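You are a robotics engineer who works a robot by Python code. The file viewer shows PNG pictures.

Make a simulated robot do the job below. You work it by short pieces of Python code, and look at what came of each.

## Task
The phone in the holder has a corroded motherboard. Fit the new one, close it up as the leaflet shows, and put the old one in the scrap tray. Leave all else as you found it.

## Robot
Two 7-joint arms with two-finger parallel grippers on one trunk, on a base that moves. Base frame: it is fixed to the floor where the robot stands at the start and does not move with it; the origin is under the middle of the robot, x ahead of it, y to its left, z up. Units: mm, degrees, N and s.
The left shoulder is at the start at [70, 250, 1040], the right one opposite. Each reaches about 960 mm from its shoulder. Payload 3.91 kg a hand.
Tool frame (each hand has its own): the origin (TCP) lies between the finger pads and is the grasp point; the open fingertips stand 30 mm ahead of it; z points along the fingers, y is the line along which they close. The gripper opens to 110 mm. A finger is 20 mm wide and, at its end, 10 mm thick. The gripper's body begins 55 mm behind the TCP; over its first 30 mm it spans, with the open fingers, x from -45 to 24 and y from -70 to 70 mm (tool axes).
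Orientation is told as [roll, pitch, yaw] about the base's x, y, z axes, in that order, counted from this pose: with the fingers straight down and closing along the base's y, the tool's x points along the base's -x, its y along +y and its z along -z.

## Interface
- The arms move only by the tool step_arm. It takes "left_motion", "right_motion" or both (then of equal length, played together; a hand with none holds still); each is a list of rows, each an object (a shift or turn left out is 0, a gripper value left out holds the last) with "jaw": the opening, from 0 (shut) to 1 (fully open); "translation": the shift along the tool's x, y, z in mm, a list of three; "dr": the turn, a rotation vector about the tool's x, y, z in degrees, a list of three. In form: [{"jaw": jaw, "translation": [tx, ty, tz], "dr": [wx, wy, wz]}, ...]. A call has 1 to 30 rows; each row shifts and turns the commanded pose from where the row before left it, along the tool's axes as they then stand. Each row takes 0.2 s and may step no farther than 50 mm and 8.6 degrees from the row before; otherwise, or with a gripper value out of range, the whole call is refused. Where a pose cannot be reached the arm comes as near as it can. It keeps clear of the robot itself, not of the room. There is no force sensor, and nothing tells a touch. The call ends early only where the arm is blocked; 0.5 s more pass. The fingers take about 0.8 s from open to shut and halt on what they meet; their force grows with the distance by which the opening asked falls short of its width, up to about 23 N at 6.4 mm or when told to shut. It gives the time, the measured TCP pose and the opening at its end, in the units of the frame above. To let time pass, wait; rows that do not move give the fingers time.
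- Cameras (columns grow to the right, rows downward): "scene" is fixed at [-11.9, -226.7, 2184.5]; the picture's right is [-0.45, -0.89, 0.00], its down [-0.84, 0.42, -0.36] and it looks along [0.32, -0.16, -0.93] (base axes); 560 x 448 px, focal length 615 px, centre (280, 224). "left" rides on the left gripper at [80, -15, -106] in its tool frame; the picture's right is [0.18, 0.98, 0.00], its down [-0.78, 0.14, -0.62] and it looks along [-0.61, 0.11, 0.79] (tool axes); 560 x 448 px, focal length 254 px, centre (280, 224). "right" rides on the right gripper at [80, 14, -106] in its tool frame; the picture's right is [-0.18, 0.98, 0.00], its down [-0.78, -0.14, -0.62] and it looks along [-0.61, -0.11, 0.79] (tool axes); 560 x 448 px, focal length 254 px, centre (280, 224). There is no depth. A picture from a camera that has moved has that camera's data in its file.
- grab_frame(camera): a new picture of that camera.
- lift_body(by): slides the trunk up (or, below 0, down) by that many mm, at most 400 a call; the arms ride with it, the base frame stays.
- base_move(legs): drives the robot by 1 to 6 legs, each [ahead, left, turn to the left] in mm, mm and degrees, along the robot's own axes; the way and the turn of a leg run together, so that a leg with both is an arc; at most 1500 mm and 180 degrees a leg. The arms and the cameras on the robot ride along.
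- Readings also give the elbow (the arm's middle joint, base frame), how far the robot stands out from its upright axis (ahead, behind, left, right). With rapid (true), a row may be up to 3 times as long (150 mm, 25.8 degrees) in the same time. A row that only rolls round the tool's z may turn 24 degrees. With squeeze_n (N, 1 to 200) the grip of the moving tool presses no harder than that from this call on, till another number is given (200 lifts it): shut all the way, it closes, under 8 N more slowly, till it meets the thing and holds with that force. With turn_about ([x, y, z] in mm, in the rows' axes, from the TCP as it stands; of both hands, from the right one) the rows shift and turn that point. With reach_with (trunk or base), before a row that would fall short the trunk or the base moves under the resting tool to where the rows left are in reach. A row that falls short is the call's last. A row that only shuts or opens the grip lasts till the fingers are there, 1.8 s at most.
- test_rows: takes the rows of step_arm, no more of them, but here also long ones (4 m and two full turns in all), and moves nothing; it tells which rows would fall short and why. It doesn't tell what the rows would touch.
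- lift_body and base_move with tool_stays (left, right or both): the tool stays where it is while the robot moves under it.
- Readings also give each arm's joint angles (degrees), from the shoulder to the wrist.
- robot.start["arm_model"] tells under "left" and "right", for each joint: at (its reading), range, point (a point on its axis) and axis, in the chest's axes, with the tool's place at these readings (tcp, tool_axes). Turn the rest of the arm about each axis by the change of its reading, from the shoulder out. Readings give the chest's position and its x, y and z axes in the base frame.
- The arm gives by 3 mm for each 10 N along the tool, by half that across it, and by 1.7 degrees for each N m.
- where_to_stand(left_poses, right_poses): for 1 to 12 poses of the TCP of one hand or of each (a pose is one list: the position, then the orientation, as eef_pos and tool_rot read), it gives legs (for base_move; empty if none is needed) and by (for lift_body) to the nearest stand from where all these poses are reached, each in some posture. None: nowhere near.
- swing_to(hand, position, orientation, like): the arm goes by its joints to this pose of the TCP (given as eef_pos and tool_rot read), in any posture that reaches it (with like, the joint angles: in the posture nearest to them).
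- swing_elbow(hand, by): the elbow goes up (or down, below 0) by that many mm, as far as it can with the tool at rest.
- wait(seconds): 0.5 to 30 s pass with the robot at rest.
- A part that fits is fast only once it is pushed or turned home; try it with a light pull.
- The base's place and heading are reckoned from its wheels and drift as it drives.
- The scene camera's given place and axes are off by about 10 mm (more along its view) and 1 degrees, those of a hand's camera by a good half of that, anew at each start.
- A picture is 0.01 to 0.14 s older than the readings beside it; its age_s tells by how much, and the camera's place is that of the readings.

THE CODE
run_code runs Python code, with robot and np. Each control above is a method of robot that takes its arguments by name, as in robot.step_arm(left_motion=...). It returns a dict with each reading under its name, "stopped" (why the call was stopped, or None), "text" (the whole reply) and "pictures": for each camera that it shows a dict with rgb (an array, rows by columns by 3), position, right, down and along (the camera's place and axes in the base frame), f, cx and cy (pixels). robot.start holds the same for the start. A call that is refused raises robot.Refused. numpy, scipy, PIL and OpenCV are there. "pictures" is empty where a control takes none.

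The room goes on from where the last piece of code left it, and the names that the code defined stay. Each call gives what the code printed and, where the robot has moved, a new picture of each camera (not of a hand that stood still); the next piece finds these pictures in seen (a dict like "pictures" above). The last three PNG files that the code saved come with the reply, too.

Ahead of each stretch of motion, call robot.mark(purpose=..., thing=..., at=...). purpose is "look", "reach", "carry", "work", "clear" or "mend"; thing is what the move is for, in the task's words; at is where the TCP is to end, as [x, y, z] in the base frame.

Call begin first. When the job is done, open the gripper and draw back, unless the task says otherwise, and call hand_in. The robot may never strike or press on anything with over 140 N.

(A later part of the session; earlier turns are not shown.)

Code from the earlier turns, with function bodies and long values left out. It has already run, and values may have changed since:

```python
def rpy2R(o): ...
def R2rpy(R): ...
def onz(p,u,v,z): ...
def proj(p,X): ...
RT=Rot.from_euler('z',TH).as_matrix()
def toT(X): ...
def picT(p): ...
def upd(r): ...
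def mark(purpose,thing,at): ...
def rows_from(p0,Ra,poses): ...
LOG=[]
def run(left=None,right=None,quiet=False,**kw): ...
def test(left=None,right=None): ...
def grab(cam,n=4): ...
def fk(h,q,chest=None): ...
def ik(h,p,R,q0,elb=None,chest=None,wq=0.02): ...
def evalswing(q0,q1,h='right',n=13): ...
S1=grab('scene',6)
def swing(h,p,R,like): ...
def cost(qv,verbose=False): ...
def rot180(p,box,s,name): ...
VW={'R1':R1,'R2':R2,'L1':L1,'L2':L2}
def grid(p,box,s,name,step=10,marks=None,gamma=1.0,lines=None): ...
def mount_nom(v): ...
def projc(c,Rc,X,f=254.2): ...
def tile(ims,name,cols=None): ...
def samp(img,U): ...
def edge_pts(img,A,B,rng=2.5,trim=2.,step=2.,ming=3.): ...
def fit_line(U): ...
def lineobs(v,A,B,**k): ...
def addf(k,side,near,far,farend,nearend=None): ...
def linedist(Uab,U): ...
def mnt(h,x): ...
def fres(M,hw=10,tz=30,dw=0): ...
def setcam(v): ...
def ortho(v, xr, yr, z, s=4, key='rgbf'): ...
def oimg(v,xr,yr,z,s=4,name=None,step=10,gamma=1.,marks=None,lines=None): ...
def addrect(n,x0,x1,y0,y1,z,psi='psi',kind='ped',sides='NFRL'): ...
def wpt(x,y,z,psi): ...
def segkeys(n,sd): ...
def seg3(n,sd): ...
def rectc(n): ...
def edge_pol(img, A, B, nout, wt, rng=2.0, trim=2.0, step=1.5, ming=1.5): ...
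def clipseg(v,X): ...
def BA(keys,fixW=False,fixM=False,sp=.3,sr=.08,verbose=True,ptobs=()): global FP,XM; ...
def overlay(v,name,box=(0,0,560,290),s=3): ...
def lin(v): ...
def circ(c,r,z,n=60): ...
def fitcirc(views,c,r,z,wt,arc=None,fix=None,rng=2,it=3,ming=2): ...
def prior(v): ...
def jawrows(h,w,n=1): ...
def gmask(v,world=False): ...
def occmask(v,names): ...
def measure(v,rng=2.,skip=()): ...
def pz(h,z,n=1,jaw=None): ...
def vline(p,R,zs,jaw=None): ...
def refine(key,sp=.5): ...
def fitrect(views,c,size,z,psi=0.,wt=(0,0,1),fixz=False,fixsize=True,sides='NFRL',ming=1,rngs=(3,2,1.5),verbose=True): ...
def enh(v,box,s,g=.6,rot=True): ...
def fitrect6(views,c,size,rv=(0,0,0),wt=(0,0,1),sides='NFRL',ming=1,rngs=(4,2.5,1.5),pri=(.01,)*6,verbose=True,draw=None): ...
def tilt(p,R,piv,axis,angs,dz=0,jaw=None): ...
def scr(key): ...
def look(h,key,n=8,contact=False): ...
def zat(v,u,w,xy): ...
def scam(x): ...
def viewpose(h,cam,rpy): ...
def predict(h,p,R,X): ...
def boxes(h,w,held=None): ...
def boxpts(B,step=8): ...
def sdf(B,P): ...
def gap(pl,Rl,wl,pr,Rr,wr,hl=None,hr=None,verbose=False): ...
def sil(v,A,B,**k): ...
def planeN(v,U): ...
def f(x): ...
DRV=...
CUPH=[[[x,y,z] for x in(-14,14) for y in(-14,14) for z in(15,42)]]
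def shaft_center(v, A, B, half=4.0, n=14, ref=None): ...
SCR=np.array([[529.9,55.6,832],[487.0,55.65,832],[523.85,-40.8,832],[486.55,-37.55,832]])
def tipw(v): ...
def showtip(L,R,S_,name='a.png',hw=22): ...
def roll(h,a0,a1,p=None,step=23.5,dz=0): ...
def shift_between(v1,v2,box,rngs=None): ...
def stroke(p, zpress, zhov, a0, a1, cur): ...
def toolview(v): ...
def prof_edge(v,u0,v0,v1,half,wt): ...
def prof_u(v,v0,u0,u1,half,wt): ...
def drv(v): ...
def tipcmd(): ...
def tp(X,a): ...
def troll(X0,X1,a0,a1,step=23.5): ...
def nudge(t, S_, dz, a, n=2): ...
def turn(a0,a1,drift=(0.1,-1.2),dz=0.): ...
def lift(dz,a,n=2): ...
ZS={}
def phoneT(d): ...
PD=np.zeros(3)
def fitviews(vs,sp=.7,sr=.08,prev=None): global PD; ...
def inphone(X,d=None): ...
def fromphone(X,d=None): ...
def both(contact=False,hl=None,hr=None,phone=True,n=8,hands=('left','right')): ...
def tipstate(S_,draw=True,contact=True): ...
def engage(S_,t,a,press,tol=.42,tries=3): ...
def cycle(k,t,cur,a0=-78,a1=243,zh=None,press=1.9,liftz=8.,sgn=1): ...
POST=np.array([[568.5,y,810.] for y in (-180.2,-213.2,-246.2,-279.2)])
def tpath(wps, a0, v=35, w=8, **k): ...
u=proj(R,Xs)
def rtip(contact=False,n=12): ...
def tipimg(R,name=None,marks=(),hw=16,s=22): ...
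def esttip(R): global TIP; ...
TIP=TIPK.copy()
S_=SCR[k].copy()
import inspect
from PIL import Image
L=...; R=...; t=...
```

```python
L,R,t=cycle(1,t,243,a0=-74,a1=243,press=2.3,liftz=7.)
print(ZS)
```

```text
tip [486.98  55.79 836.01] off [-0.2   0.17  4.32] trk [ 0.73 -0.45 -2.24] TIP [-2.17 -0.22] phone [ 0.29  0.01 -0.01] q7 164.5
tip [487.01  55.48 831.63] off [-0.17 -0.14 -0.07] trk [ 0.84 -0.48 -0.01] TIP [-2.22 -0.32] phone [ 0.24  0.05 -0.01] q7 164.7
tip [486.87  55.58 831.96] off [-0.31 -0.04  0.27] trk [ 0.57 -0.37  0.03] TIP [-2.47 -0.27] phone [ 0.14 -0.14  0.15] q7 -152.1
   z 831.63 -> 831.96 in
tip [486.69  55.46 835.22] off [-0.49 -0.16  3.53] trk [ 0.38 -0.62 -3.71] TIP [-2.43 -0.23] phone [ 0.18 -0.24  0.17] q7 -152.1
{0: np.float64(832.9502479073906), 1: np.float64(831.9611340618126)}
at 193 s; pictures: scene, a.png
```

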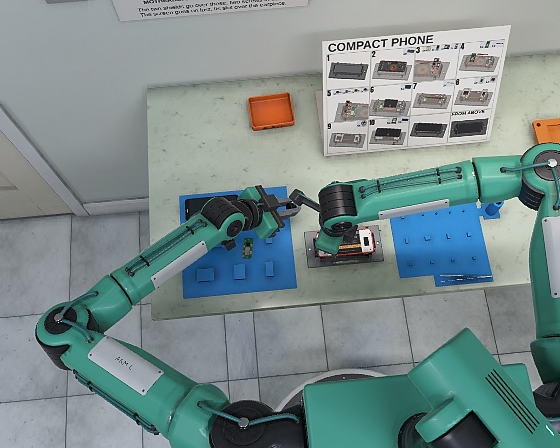

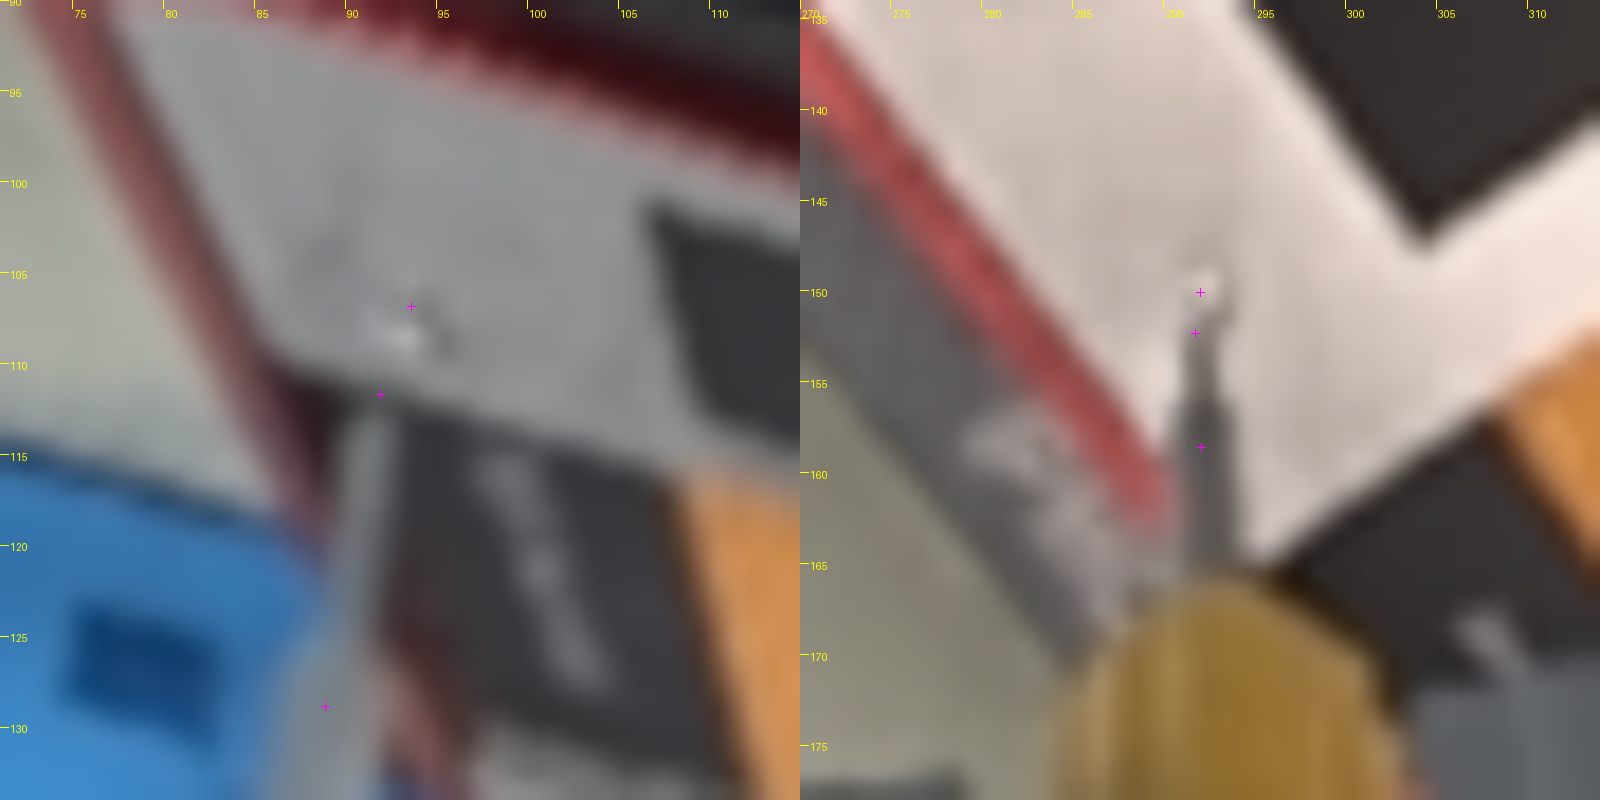

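```python
L,R,t=cycle(1,t,243,a0=-74,a1=200,press=2.3,liftz=11.)
print(ZS)
```

```text
tip [487.25  55.35 836.13] off [ 0.07 -0.27  4.17] trk [ 0.63 -0.83 -2.34] TIP [-2.45 -0.22] phone [ 0.09 -0.23  0.08] q7 165.0
tip [486.46  55.39 832.03] off [-0.72 -0.23  0.07] trk [ 0.13 -0.83  0.03] TIP [-2.59 -0.23] phone [ 0.08 -0.13  0.1 ] q7 165.0
tip [486.79  55.82 832.03] off [-0.39  0.2   0.07] trk [ 0.09 -0.67 -0.28] TIP [-2.4  -0.32] phone [-0.   -0.17  0.31] q7 -109.5
   z 832.03 -> 832.03 in
tip [486.12  55.69 839.58] off [-1.06  0.07  7.62] trk [-0.67 -0.86 -3.72] TIP [-2.39 -0.32] phone [-0.12 -0.24  0.26] q7 -109.2
{0: np.float64(832.9502479073906), 1: np.float64(832.0267835375399)}
at 201 s; pictures: scene, right, a.png
```

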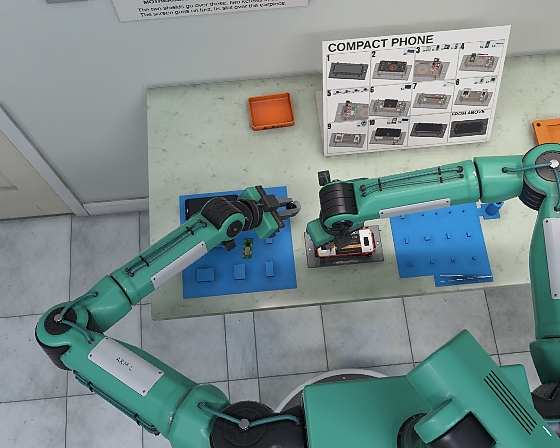

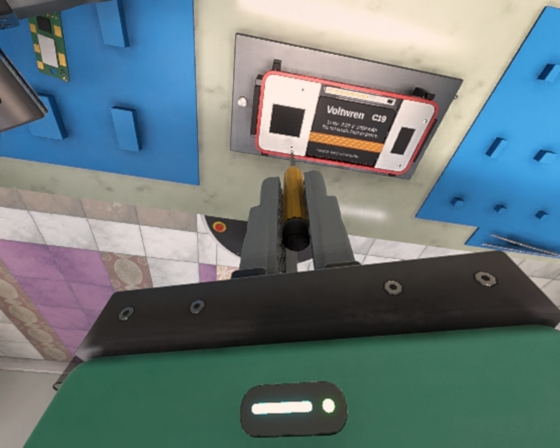

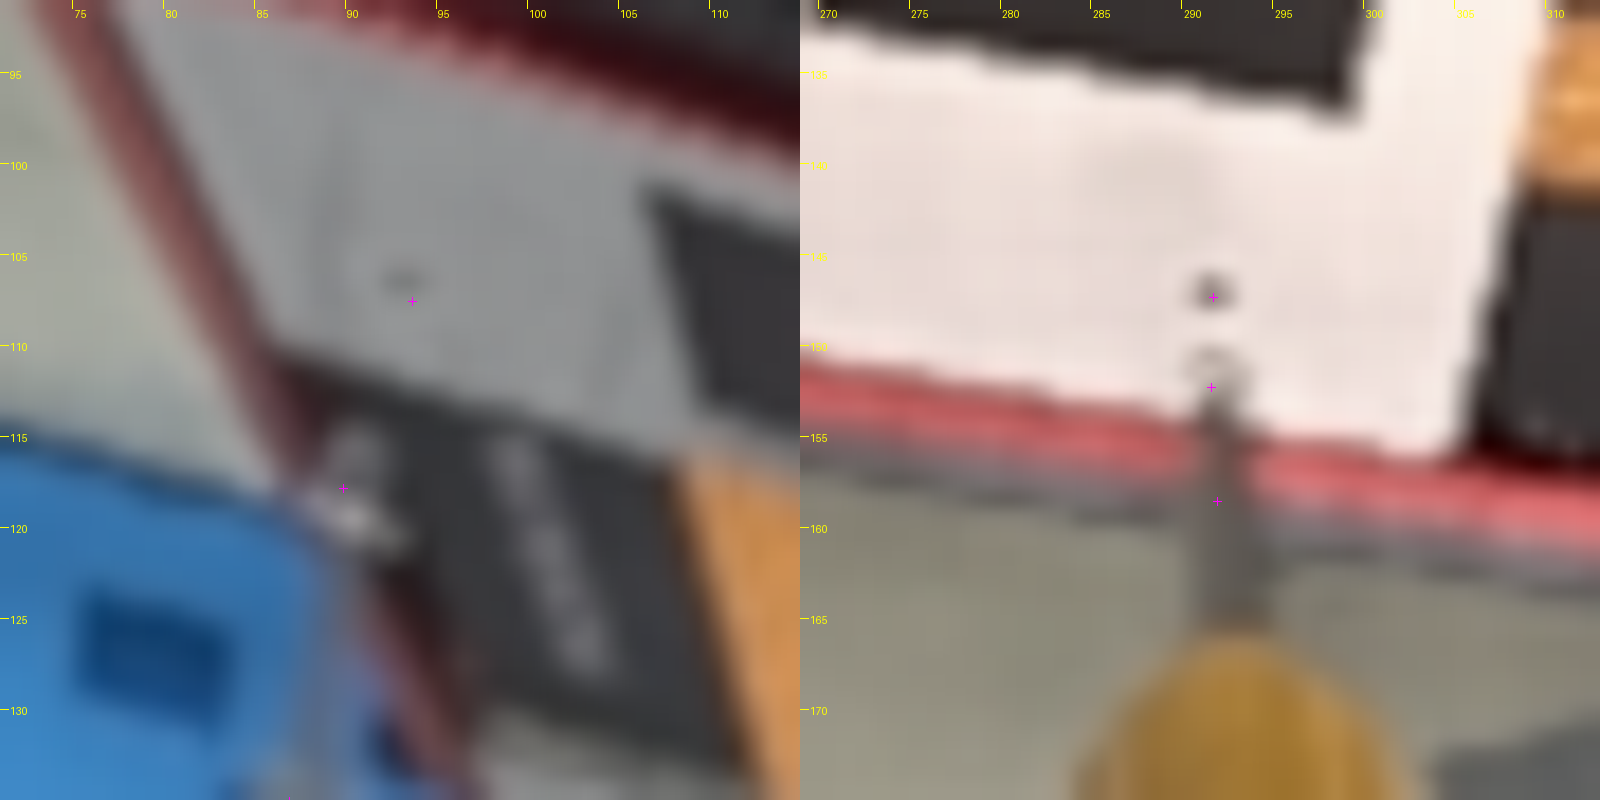

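```python
print(POST)
off=tipcmd()-fromphone(t)
print('off',off)
P0=np.array([568.5,-180.2,810.])
mark('carry','screw of the left shield (near)',P0+[0,0,94])
X0=tipcmd()
wp=[(np.array([492,35,844.])+off,200),(np.array([528,-75,842.])+off,200),(P0+[-3,10,15]+off,200),(P0+[0,0,12]+off,200)]
rows=tpath(wp,200,v=5.6,blend=12)
print(len(rows))
test(right=rows[::2][:30])
```

```text
[[ 568.5 -180.2  810. ]
 [ 568.5 -213.2  810. ]
 [ 568.5 -246.2  810. ]
 [ 568.5 -279.2  810. ]]
off [0.67 0.86 3.72]
47
every row is in reach
at 201 s; pictures: scene
```

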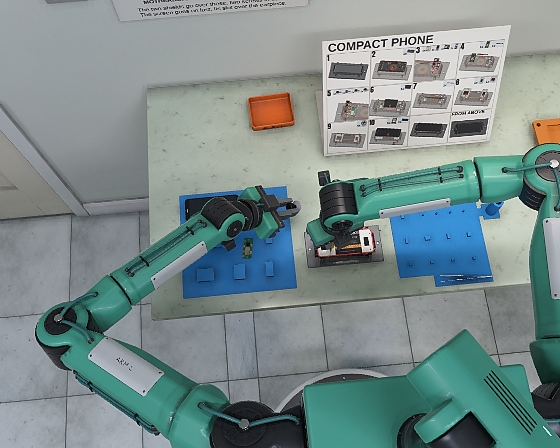

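```python
def tipcrop(v,hw=22):
    u=proj(v,tipw(v));b=(int(u[0]-hw),int(u[1]-hw),int(u[0]+hw),int(u[1]+hw))
    return grid(v,b,800/(2*hw),None,5,gamma=.9,marks=[u])
r1=tpath(wp[:1]+[(np.array([524,-62,843.])+off,200)],200,v=5.6,blend=12)
run(right=r1)
v1=look('right','cB1')
tile([tipcrop(v1),grid(v1,(180,40,400,260),800/220,None,20)],'a.png')
```

```text
right p [525.62 -61.61 934.3 ] rpy [   0.1   -0.2 -160.3] w 12.8 err [-1.4  -0.98 -2.92] [-0.16  0.15 -0.3 ] q [  93.   28. -103.  107.   88.  -78. -120.] e [ 435. -413. 1207.]
chest [   6.28    3.17 1193.9 ] t 206.3
at 207 s; pictures: scene, right, a.png
```

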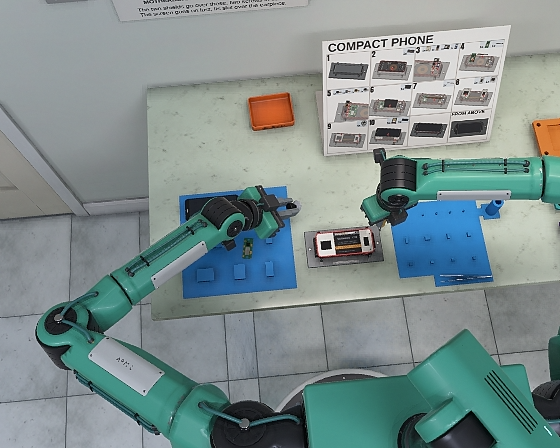

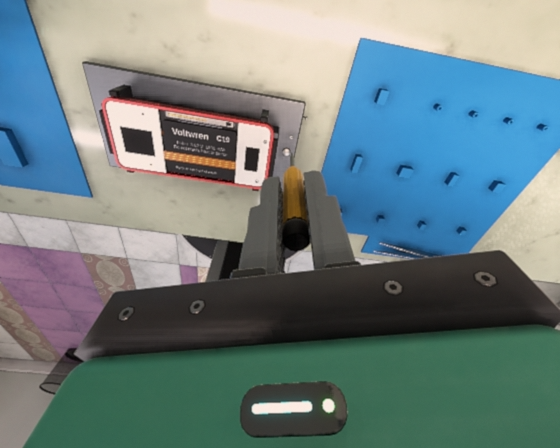

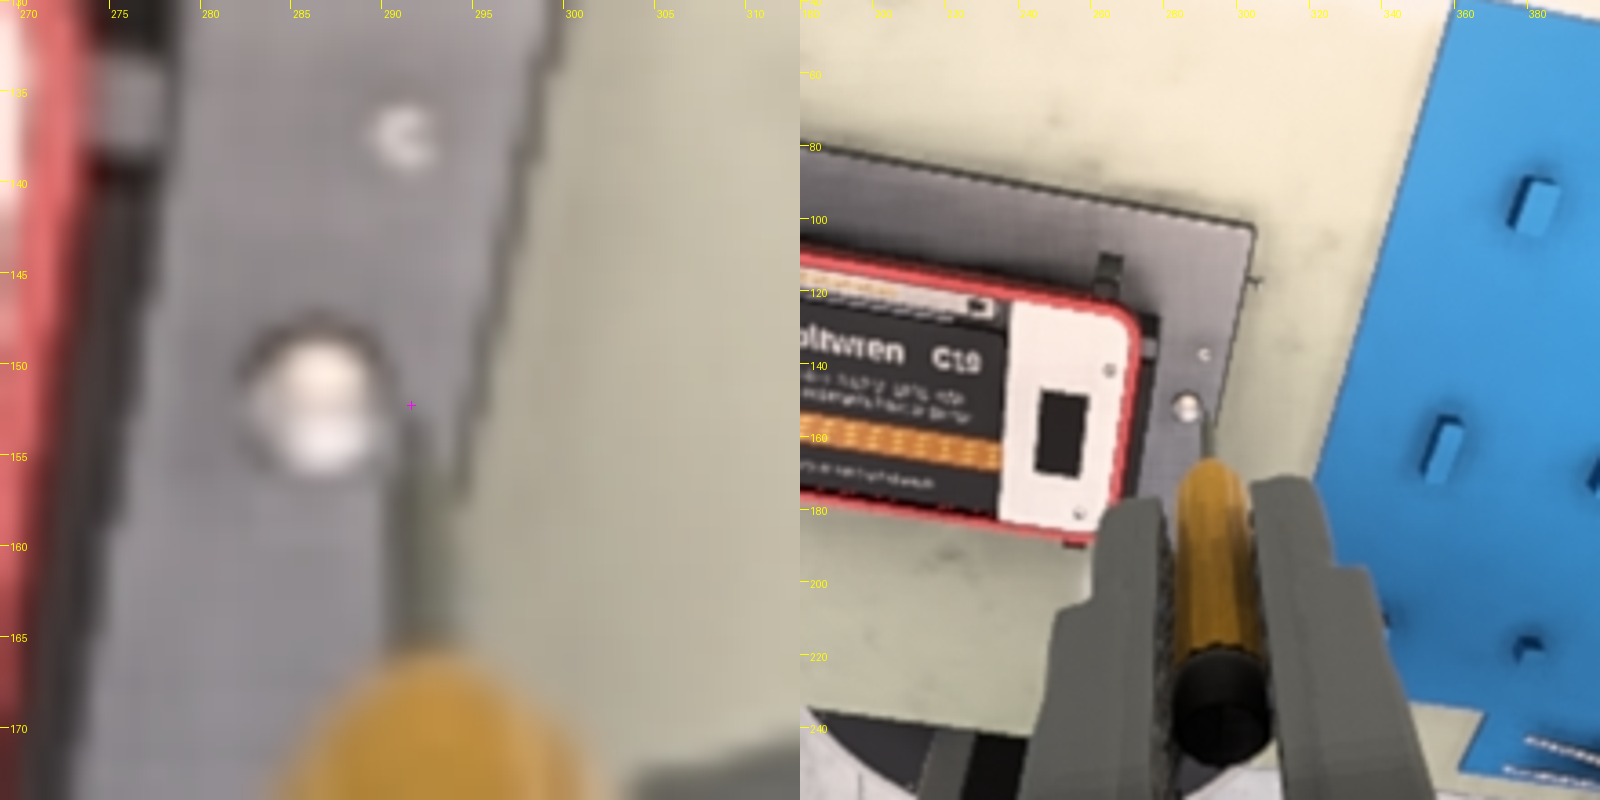

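```python
L,R=both(hl=CUPH,hr=DRV,n=16)
print(PD, tipw(R))
for z in (805,806,807,808): print(z,onz(R,(291.3,137.4),z))
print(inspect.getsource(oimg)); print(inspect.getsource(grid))
u=(291.3,137.4);hw=9
im1=grid(R,(int(u[0]-hw),int(u[1]-hw),int(u[0]+hw),int(u[1]+hw)),800/(2*hw),None,5,gamma=1.2)
u=proj(R,[540.3,-73,803])
im2=grid(R,(int(u[0]-hw),int(u[1]-hw),int(u[0]+hw),int(u[1]+hw)),800/(2*hw),None,5,gamma=1.2,marks=[proj(R,[540.3,-74,803.2])])
tile([im1,im2],'a.png')
u=proj(L,tipw(R));hw=30
tile([grid(L,(int(u[0]-hw),int(u[1]-hw),int(u[0]+hw),int(u[1]+hw)),800/(2*hw),None,5,gamma=.9,marks=[u])],'b.png')
```

```text
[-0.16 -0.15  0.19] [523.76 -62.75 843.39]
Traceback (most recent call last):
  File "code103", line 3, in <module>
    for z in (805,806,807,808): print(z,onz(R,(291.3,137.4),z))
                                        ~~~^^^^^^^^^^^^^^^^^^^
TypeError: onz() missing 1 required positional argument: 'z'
at 207 s; pictures: none, as the robot has not moved
```

```python
for z in (805,806,807,808): print(z,onz(R,291.3,137.4,z))
u=(291.3,137.4);hw=9
im1=grid(R,(int(u[0]-hw),int(u[1]-hw),int(u[0]+hw),int(u[1]+hw)),800/(2*hw),None,5,gamma=1.2)
u=proj(R,[540.3,-73,803])
im2=grid(R,(int(u[0]-hw),int(u[1]-hw),int(u[0]+hw),int(u[1]+hw)),800/(2*hw),None,5,gamma=1.2,marks=[proj(R,[540.3,-74,803.2])])
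tile([im1,im2],'a.png')
u=proj(L,tipw(R));hw=30
tile([grid(L,(int(u[0]-hw),int(u[1]-hw),int(u[0]+hw),int(u[1]+hw)),800/(2*hw),None,5,gamma=.9,marks=[u])],'b.png')
```

```text
805 [522.18 -63.7  805.  ]
806 [522.52 -63.61 806.  ]
807 [522.87 -63.52 807.  ]
808 [523.21 -63.43 808.  ]
at 207 s; pictures: a.png, b.png
```

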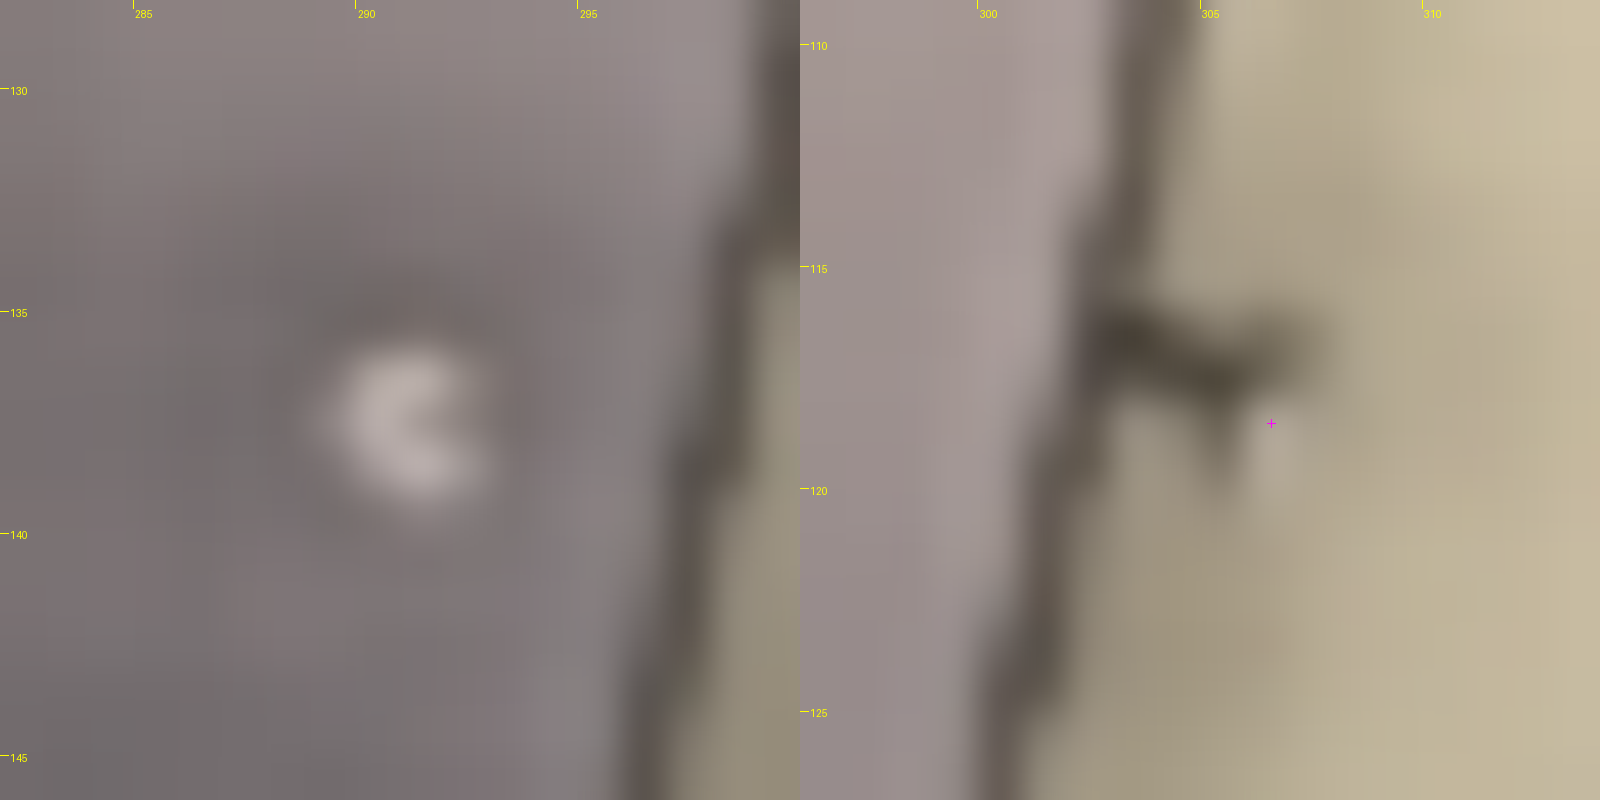

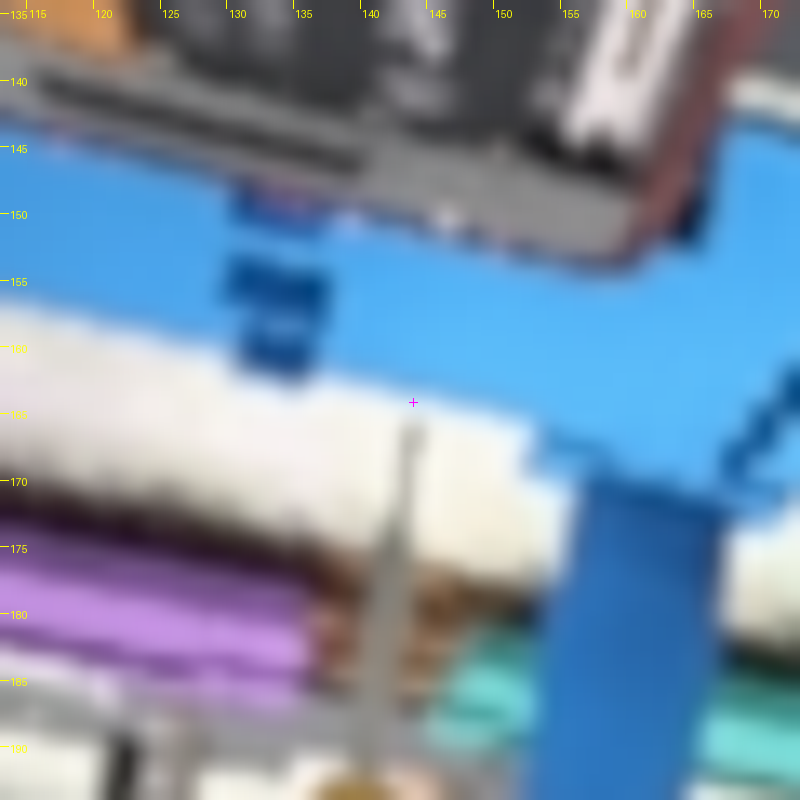

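```python
for i,r in enumerate(LOG):
    if i>=60:
        Rr=RT.T@rpy2R(r['right_tool_rot']);p=toT(r['right_eef_pos'])
        print(i,r['time_s'],np.round(p+Rr@TIP,1),np.round(R2rpy(Rr)),r['right_joint angles'][6],r['right_width'],list(r['pictures']))
```

```text
60 127.1 [529.3  54.5 833.3] [   0.    0. -117.] -159.4 12.8 []
61 127.8 [530.3  54.4 839.2] [   0.   -0. -117.] -159.0 12.8 []
62 128.5 [528.9  54.9 834.8] [   0.    0. -117.] -158.7 12.8 []
63 129.3 [529.9  55.5 833.6] [   0.    0. -117.] -158.9 12.8 []
64 130.2 [531.   55.3 840.5] [   0.    0. -117.] -158.8 12.8 []
65 133.5 [528.6  52.7 836.5] [  0.  -0. -78.] 161.9 12.8 []
66 134.4 [529.4  55.4 832. ] [ -0.  -0. -78.] 161.5 12.8 []
67 137.7 [529.7  55.  834.2] [   0.    0. -117.] -159.2 12.8 []
68 138.6 [528.3  55.9 839.5] [   0.    0. -117.] -158.6 12.8 []
69 141.9 [530.   54.8 836.6] [  0.  -0. -78.] 161.9 12.8 []
70 142.6 [529.3  52.5 835.1] [ -0.  -0. -78.] 161.8 12.8 []
71 143.6 [529.6  53.4 832.3] [ -0.  -0. -78.] 161.8 12.8 []
72 144.8 [529.8  55.1 832.7] [-0. -0.  2.] 82.6 12.8 []
73 146.2 [530.6  58.9 833.6] [-0.  0. 82.] 1.9 12.8 []
74 147.4 [527.4  57.9 832.1] [  0.   0. 162.] -77.9 12.8 []
75 148.7 [528.4  55.4 832.1] [   0.   -0. -118.] -158.1 12.8 []
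76 149.5 [528.2  54.8 841.3] [   0.   -0. -118.] -157.6 12.8 []
77 153.6 [ 566.9 -180.3  821.1] [  0.   0. 110.] -46.3 12.8 []
78 155.5 [539.5 -76.3 821.7] [  0.   0. 110.] -33.7 12.8 []
79 156.3 [540.3 -75.  808.9] [  0.   0. 110.] -33.7 12.8 []
80 157.2 [539.3 -73.2 803.3] [  0.   0. 110.] -33.6 12.8 []
81 159.1 [540.4 -79.6 814.4] [  0.   0. 110.] -34.1 12.8 []
82 163.4 [484.6  53.7 835.7] [  0.  -0. -74.] 164.6 12.8 []
83 164.4 [486.7  54.7 831.3] [  0.  -0. -74.] 164.9 12.8 []
84 167.7 [486.7  54.9 832.5] [   0.   -0. -117.] -151.9 12.8 []
85 168.4 [486.2  53.9 836.8] [   0.   -0. -117.] -151.6 12.8 []
86 171.7 [487.7  55.3 835.2] [  0.  -0. -74.] 164.6 12.8 []
87 172.1 [486.3  53.6 833.1] [  0.  -0. -74.] 164.5 12.8 []
88 173.1 [488.   54.2 831.3] [ -0.  -0. -74.] 164.8 12.8 []
89 176.4 [486.   56.1 832. ] [   0.    0. -117.] -152.6 12.8 []
90 177.1 [487.3  56.2 835.4] [   0.   -0. -117.] -152.2 12.8 []
91 180.3 [486.5  54.8 835.8] [  0.  -0. -74.] 164.2 12.8 []
92 181.3 [486.5  55.  831.5] [  0.  -0. -74.] 164.2 12.8 []
93 184.6 [487.3  55.5 832. ] [   0.   -0. -117.] -152.5 12.8 []
94 185.3 [485.5  55.6 834.1] [   0.   -0. -117.] -152.2 12.8 []
95 188.4 [489.1  55.7 835.9] [ -0.  -0. -74.] 164.5 12.8 []
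96 189.5 [487.6  55.8 831.7] [ -0.  -0. -74.] 164.7 12.8 []
97 192.7 [486.   55.7 832.5] [   0.    0. -117.] -152.1 12.8 []
98 193.4 [486.8  56.7 835.5] [   0.   -0. -117.] -152.1 12.8 []
99 196.7 [487.6  55.  836.9] [ -0.  -0. -74.] 165.0 12.8 []
100 197.6 [486.2  56.1 832.3] [  0.  -0. -74.] 165.0 12.8 []
101 200.5 [486.   56.7 833.1] [   0.   -0. -160.] -109.5 12.8 []
102 201.3 [484.7  56.4 839.8] [   0.   -0. -160.] -109.2 12.8 []
103 206.3 [523.  -62.4 843.8] [   0.   -0. -160.] -120.3 12.8 []
at 207 s; pictures: none, as the robot has not moved
```

```python
RB0=R
mark('mend','dropped screw of the left shield (near)',[523.4,-63.4,907])
X0=tipcmd();X1=X0+(np.array([523.4,-63.4,817.])-tipw(R))
rows=tpath([(X1,110)],200,v=20,w=8.4)
print(len(rows))
run(right=rows)
L,R=both(hl=CUPH,hr=DRV,n=16);esttip(R);print(TIP,tipw(R))
u=proj(R,[523.4,-63.4,808]);hw=14
im1=grid(R,(int(u[0]-hw),int(u[1]-hw),int(u[0]+hw),int(u[1]+hw)),800/(2*hw),None,5,gamma=1.,marks=[u,proj(R,[522.3,-63.7,805.2]),proj(R,tipw(R))])
tile([im1,grid(R,(220,80,360,220),800/140,None,20)],'a.png')
```

```text
12
right p [523.42 -65.35 907.8 ] rpy [  0.1   0.5 109.8] w 12.8 err [-1.4  -1.21 -3.03] [-0.5  -0.08 -0.2 ] q [  90.   28. -104.  107.   86.  -77.  -30.] e [ 435. -414. 1188.]
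chest [   5.45    5.32 1190.1 ] t 209.3
[-2.49 -0.04 90.5 ] [523.04 -63.8  817.01]
at 209 s; pictures: scene, right, a.png
```

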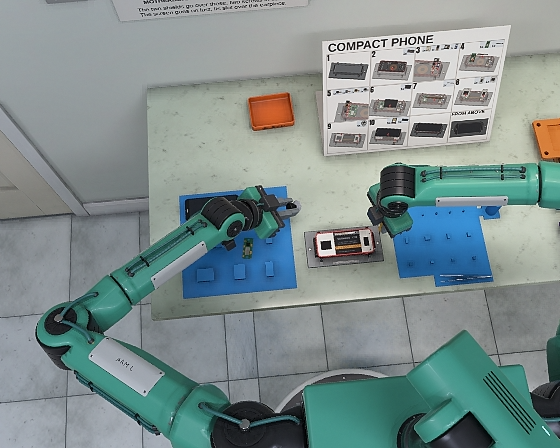

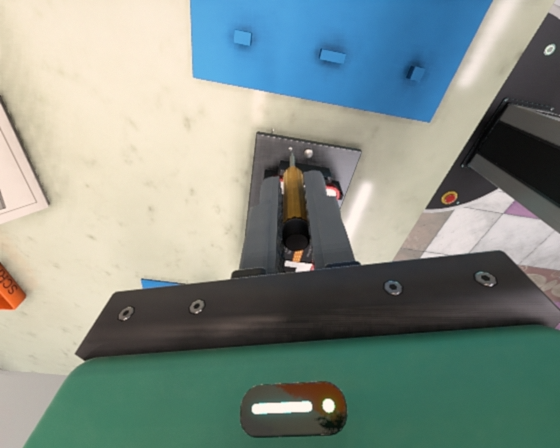

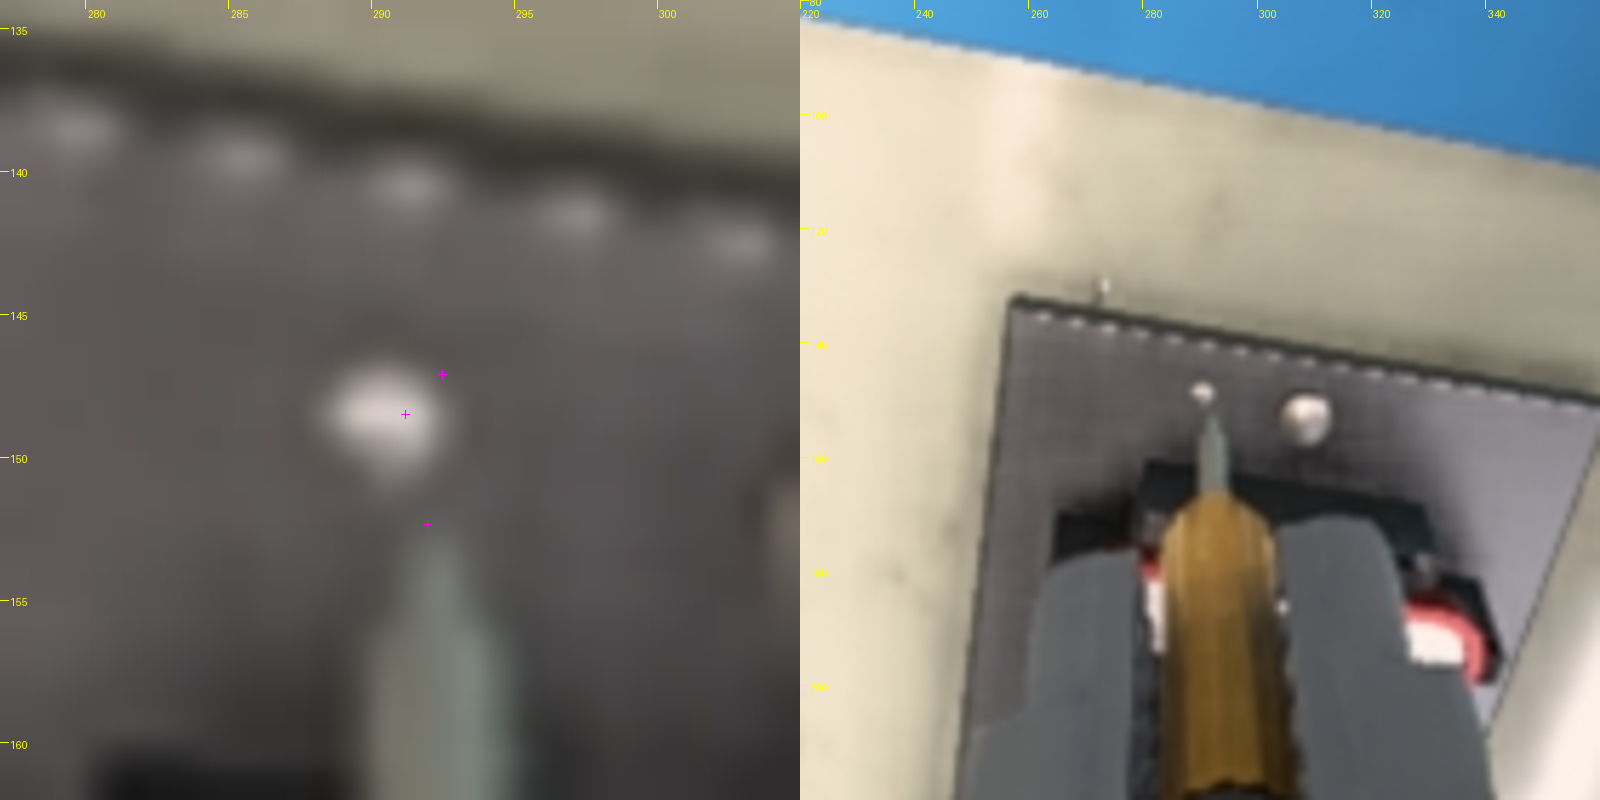

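```python
RB1=R
def cen(v,u,hw=4):
    g=v['rgbf'].mean(2);x0,y0=int(u[0]),int(u[1]);a=g[y0-hw:y0+hw+1,x0-hw:x0+hw+1]
    bg=np.median(np.r_[a[0],a[-1],a[:,0],a[:,-1]]);w_=np.clip(a-bg-4,0,None)
    Y,X=np.mgrid[y0-hw:y0+hw+1,x0-hw:x0+hw+1]+.5
    print(np.round(a-bg).astype(int))
    return (X*w_).sum()/w_.sum(),(Y*w_).sum()/w_.sum()
c0=cen(RB0,(291.3,137.9));c1=cen(RB1,(290.5,148.6));print(c0,c1)
for z in (805,806,807,808,809): print(z,onz(RB0,*c0,z),onz(RB1,*c1,z))
# bolt of the plate as a check
for z in (805,806,807,808,809): print('bolt',z,onz(RB0,286.6,152.2,z),onz(RB1,308.5,153.3,z))
```

```text
[[ -5  -7  -8  -5  -2  -1  -2   1   4]
 [ -8 -11 -12 -13 -11  -7  -5  -1   2]
 [ -6 -10 -14 -10  -4  -9  -7   0   4]
 [ -8 -11   1  40  47  14  -5  -1   4]
 [ -9  -8  15  50  33  10  -6  -1   5]
 [ -6  -8   1  33  51  27   0   3   8]
 [ -5  -6  -7   1  14   6  -1   5  10]
 [ -2  -1  -3  -2  -1   0   0   4   9]
 [ -1   0   0   0   1   1   2   5   7]]
[[ -1   0   1   0   1   4   5   5   6]
 [ -1  -1  -2  -6  -7  -3   0   0  -1]
 [  0  -2  -4   2  10   1  -5  -2  -2]
 [  2  -1  11  56  77  53  10   0   0]
 [  2  -1  36 102 119 107  36  -1  -2]
 [  0  -4  10  46  70  78  25  -3  -3]
 [  0  -2  -4   5  33  29   4  -1  -2]
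 [  1   0  -1  -1   6   3   0   1  -2]
 [  0  -2  -4  -7  -7   2   8   1  -6]]
(np.float64(291.4661154039929), np.float64(137.76226485123553)) (np.float64(290.62336826262583), np.float64(148.64319867386502))
805 [521.88 -63.91 805.  ] [523.57 -62.05 805.  ]
806 [522.22 -63.82 806.  ] [523.66 -62.43 806.  ]
807 [522.57 -63.73 807.  ] [523.75 -62.81 807.  ]
808 [522.92 -63.64 808.  ] [523.85 -63.19 808.  ]
809 [523.26 -63.55 809.  ] [523.94 -63.57 809.  ]
bolt 805 [507.5  -61.98 805.  ] [507.89 -60.68 805.  ]
bolt 806 [507.91 -61.9  806.  ] [508.06 -61.07 806.  ]
bolt 807 [508.32 -61.82 807.  ] [508.22 -61.45 807.  ]
bolt 808 [508.73 -61.73 808.  ] [508.39 -61.84 808.  ]
bolt 809 [509.14 -61.65 809.  ] [508.56 -62.23 809.  ]
at 209 s; pictures: none, as the robot has not moved
```

```python
HB=np.array([523.9,-63.55,809.])
nudge(tipw(R),HB,2.5,110,n=3)
def rview(X,hw=12,draw=True,contact=False,n=12,name='a.png'):
    L,R=both(contact='right' if contact else False,hl=CUPH,hr=DRV,n=n);esttip(R)
    u=proj(R,X);print('tip',tipw(R),'trk',tipw(R)-tipcmd(),'TIP',TIP)
    if draw:
        b=(int(u[0]-hw),int(u[1]-hw+4),int(u[0]+hw),int(u[1]+hw+4))
        tile([grid(R,b,800/(2*hw),None,5,gamma=1.,marks=[u,proj(R,tipw(R)),proj(R,tipw(R)+[0,0,8])])],name)
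    return L,R
L,R=rview(HB)
c=cen(R,proj(R,HB),3);print(c,onz(R,*c,809))
```

```text
tip [524.05 -63.42 812.29] trk [-0.59 -1.74 -2.52] TIP [-2.43  0.22 90.5 ]
[[  1  -5  -5  -5  -4   2   4]
 [ -3   4  33  24   3   1   4]
 [ -4  42 107  87  40   7   2]
 [  4  56 114  95  68  20   1]
 [  2  20  41  47  46  13  -1]
 [ -4  -5   3  25  15   2  -1]
 [ -4  -6   6  22   6   1  -1]]
(np.float64(292.1670276545381), np.float64(150.39636240316952)) [524.12 -63.63 809.  ]
at 210 s; pictures: scene, right, a.png
```

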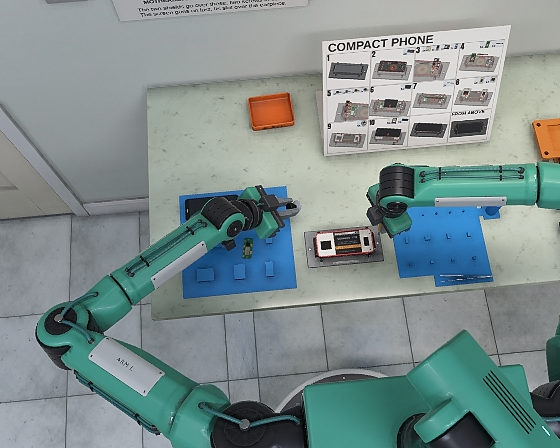

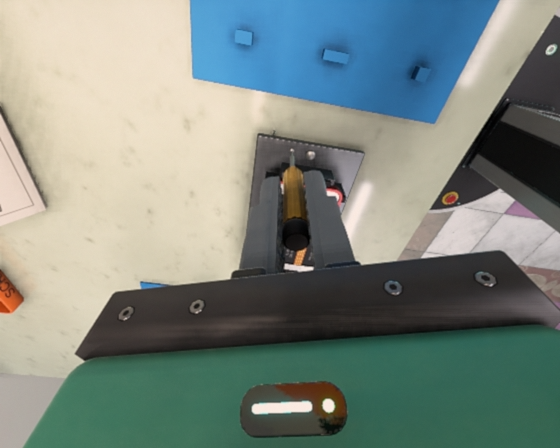

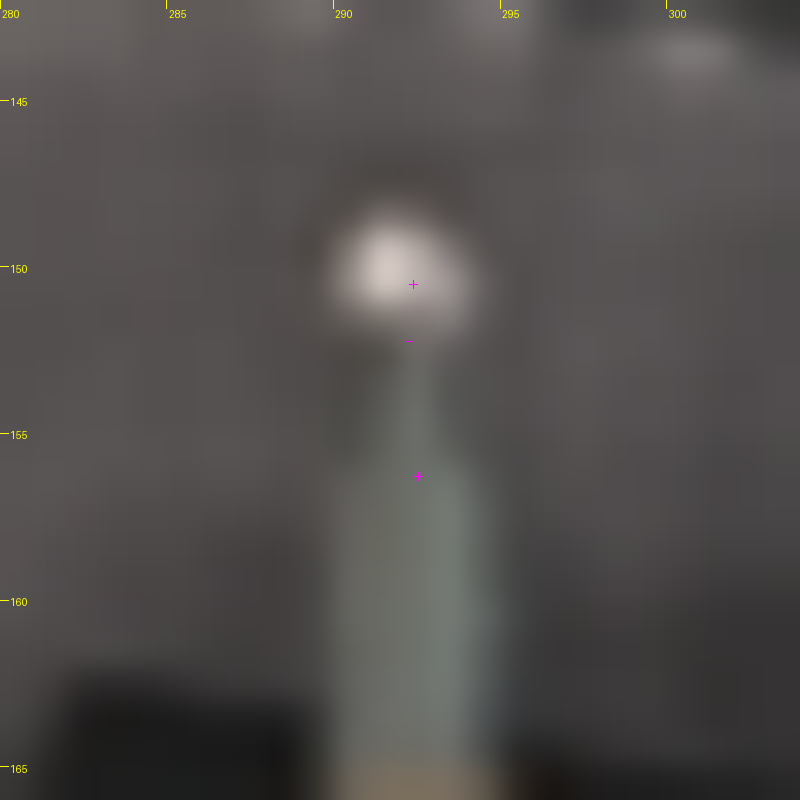

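```python
HB=np.array([524.1,-63.45,809.])
X0=tipcmd();d=HB+[0,0,-1.3]-tipw(R)
run(right=[tp(X0+[d[0],d[1],d[2]*s_],110) for s_ in (.3,.6,.85,1.)],quiet=True)
L,R=rview(HB,contact=True)
```

```text
tip [523.66 -64.02 808.47] trk [-0.95 -2.29 -1.75] TIP [-2.44  0.31 90.5 ]
at 211 s; pictures: scene, right, a.png
```

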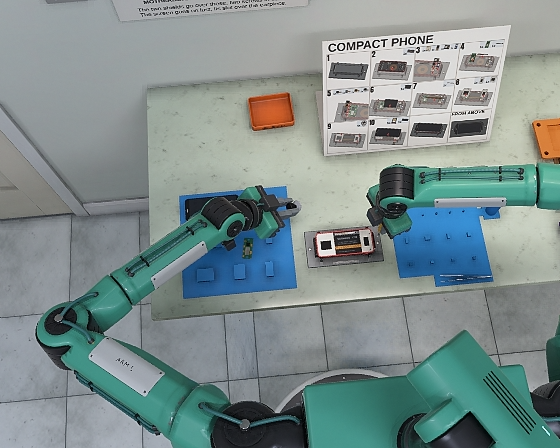

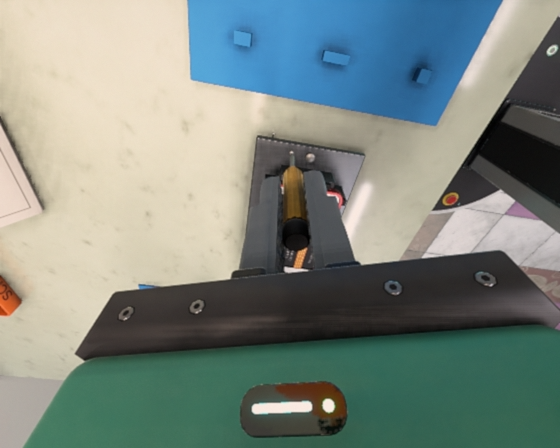

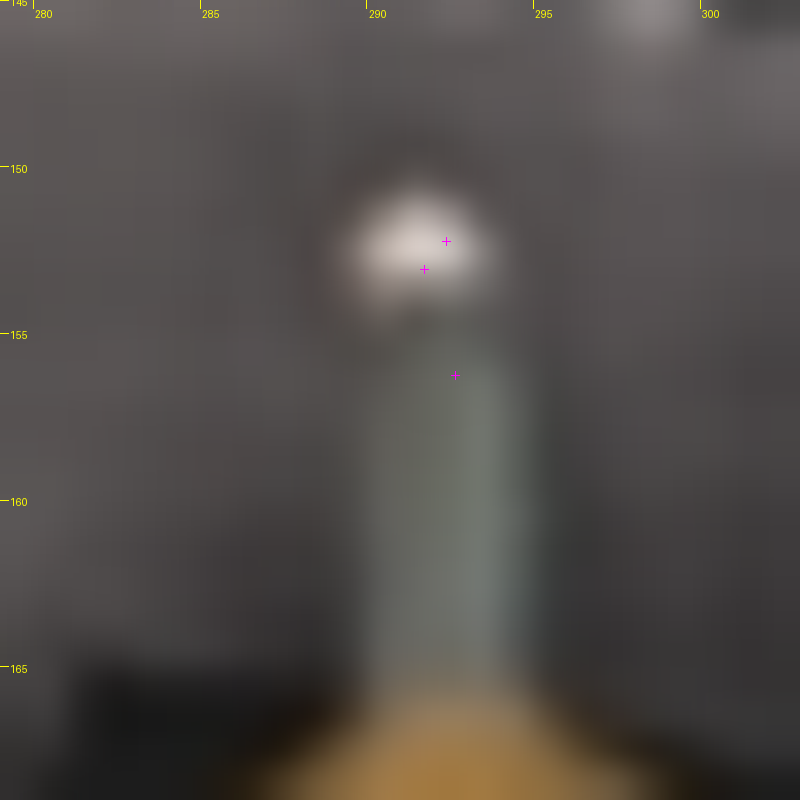

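```python
lift(5,110,n=3)
L,R=rview(HB)
c=cen(R,proj(R,HB),3);print(c,onz(R,*c,809))
```

```text
tip [523.53 -63.81 812.09] trk [-1.06 -2.06 -3.14] TIP [-2.42  0.33 90.5 ]
[[  1   2   2   0   1   4   3]
 [  0   0  -1  -1   0   3   4]
 [  0   0  -1   0   2   4   4]
 [ -3  -2  -1   0   1   3   2]
 [ -6  -6  -5  -4  -1   0  -2]
 [ -8  -9  -9  -6   1  -1  -4]
 [ -7 -10 -11  -3   8   0  -7]]
(np.float64(292.5), np.float64(154.5)) [522.78 -60.71 809.  ]
at 215 s; pictures: scene, right, a.png
```

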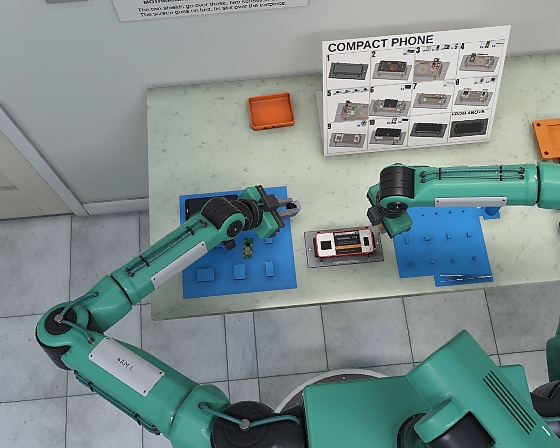

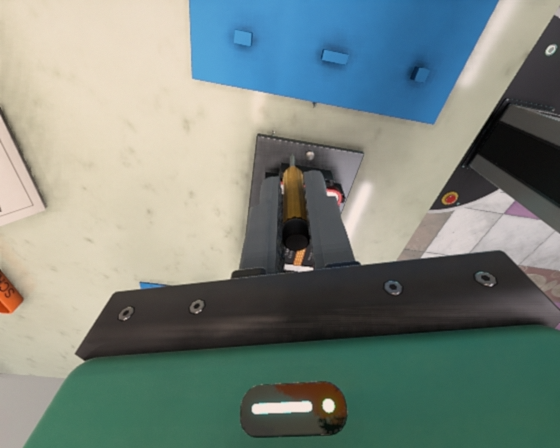

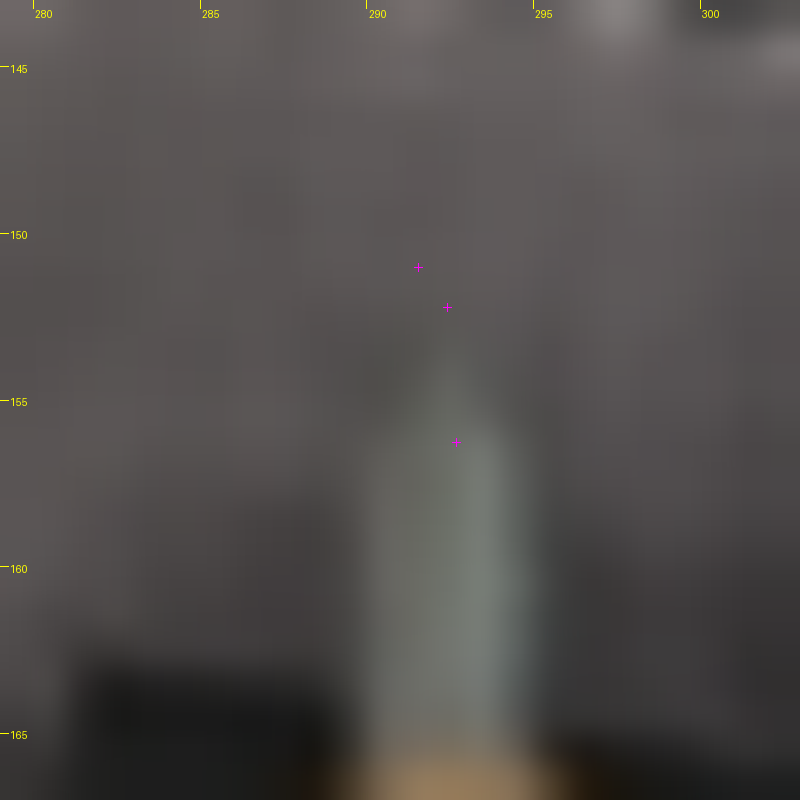

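```python
u=(314.5,104);hw=12
im1=grid(R,(int(u[0]-hw),int(u[1]-hw),int(u[0]+hw),int(u[1]+hw)),800/(2*hw),None,5,gamma=1.)
print(onz(R,314.5,104,803))
tile([im1,oimg(R,(490,560),(-110,-40),803,s=11.4)],'a.png')
print(list(VW.keys())[:60])
grid(L,(0,0,560,448),2,'b.png',0)
grid(S1,(100,0,330,40),6,'c.png',0)
```

```text
[513.77 -99.54 803.  ]
['R1', 'R2', 'L1', 'L2', 'R3', 'L3', 'R4', 'L4', 'L5', 'L6', 'R6', 'L7', 'R7', 'L8', 'R8', 'L9', 'R9', 'L10', 'R10', 'L11', 'R11', 'L12', 'R12', 'L13', 'R13', 'L14', 'R14', 'L15', 'R15', 'L16', 'R16', 'L17', 'R17', 'L18', 'R18', 'L19', 'L20', 'L21', 'R22', 'L22', 'R23', 'L23', 'R24', 'L24', 'R25', 'L25', 'R26', 'L26', 'R27', 'L27', 'R28', 'L28', 'R29', 'R30', 'R31', 'L31', 'L32', 'R32', 'L33', 'R33']
at 215 s; pictures: a.png, b.png, c.png
```

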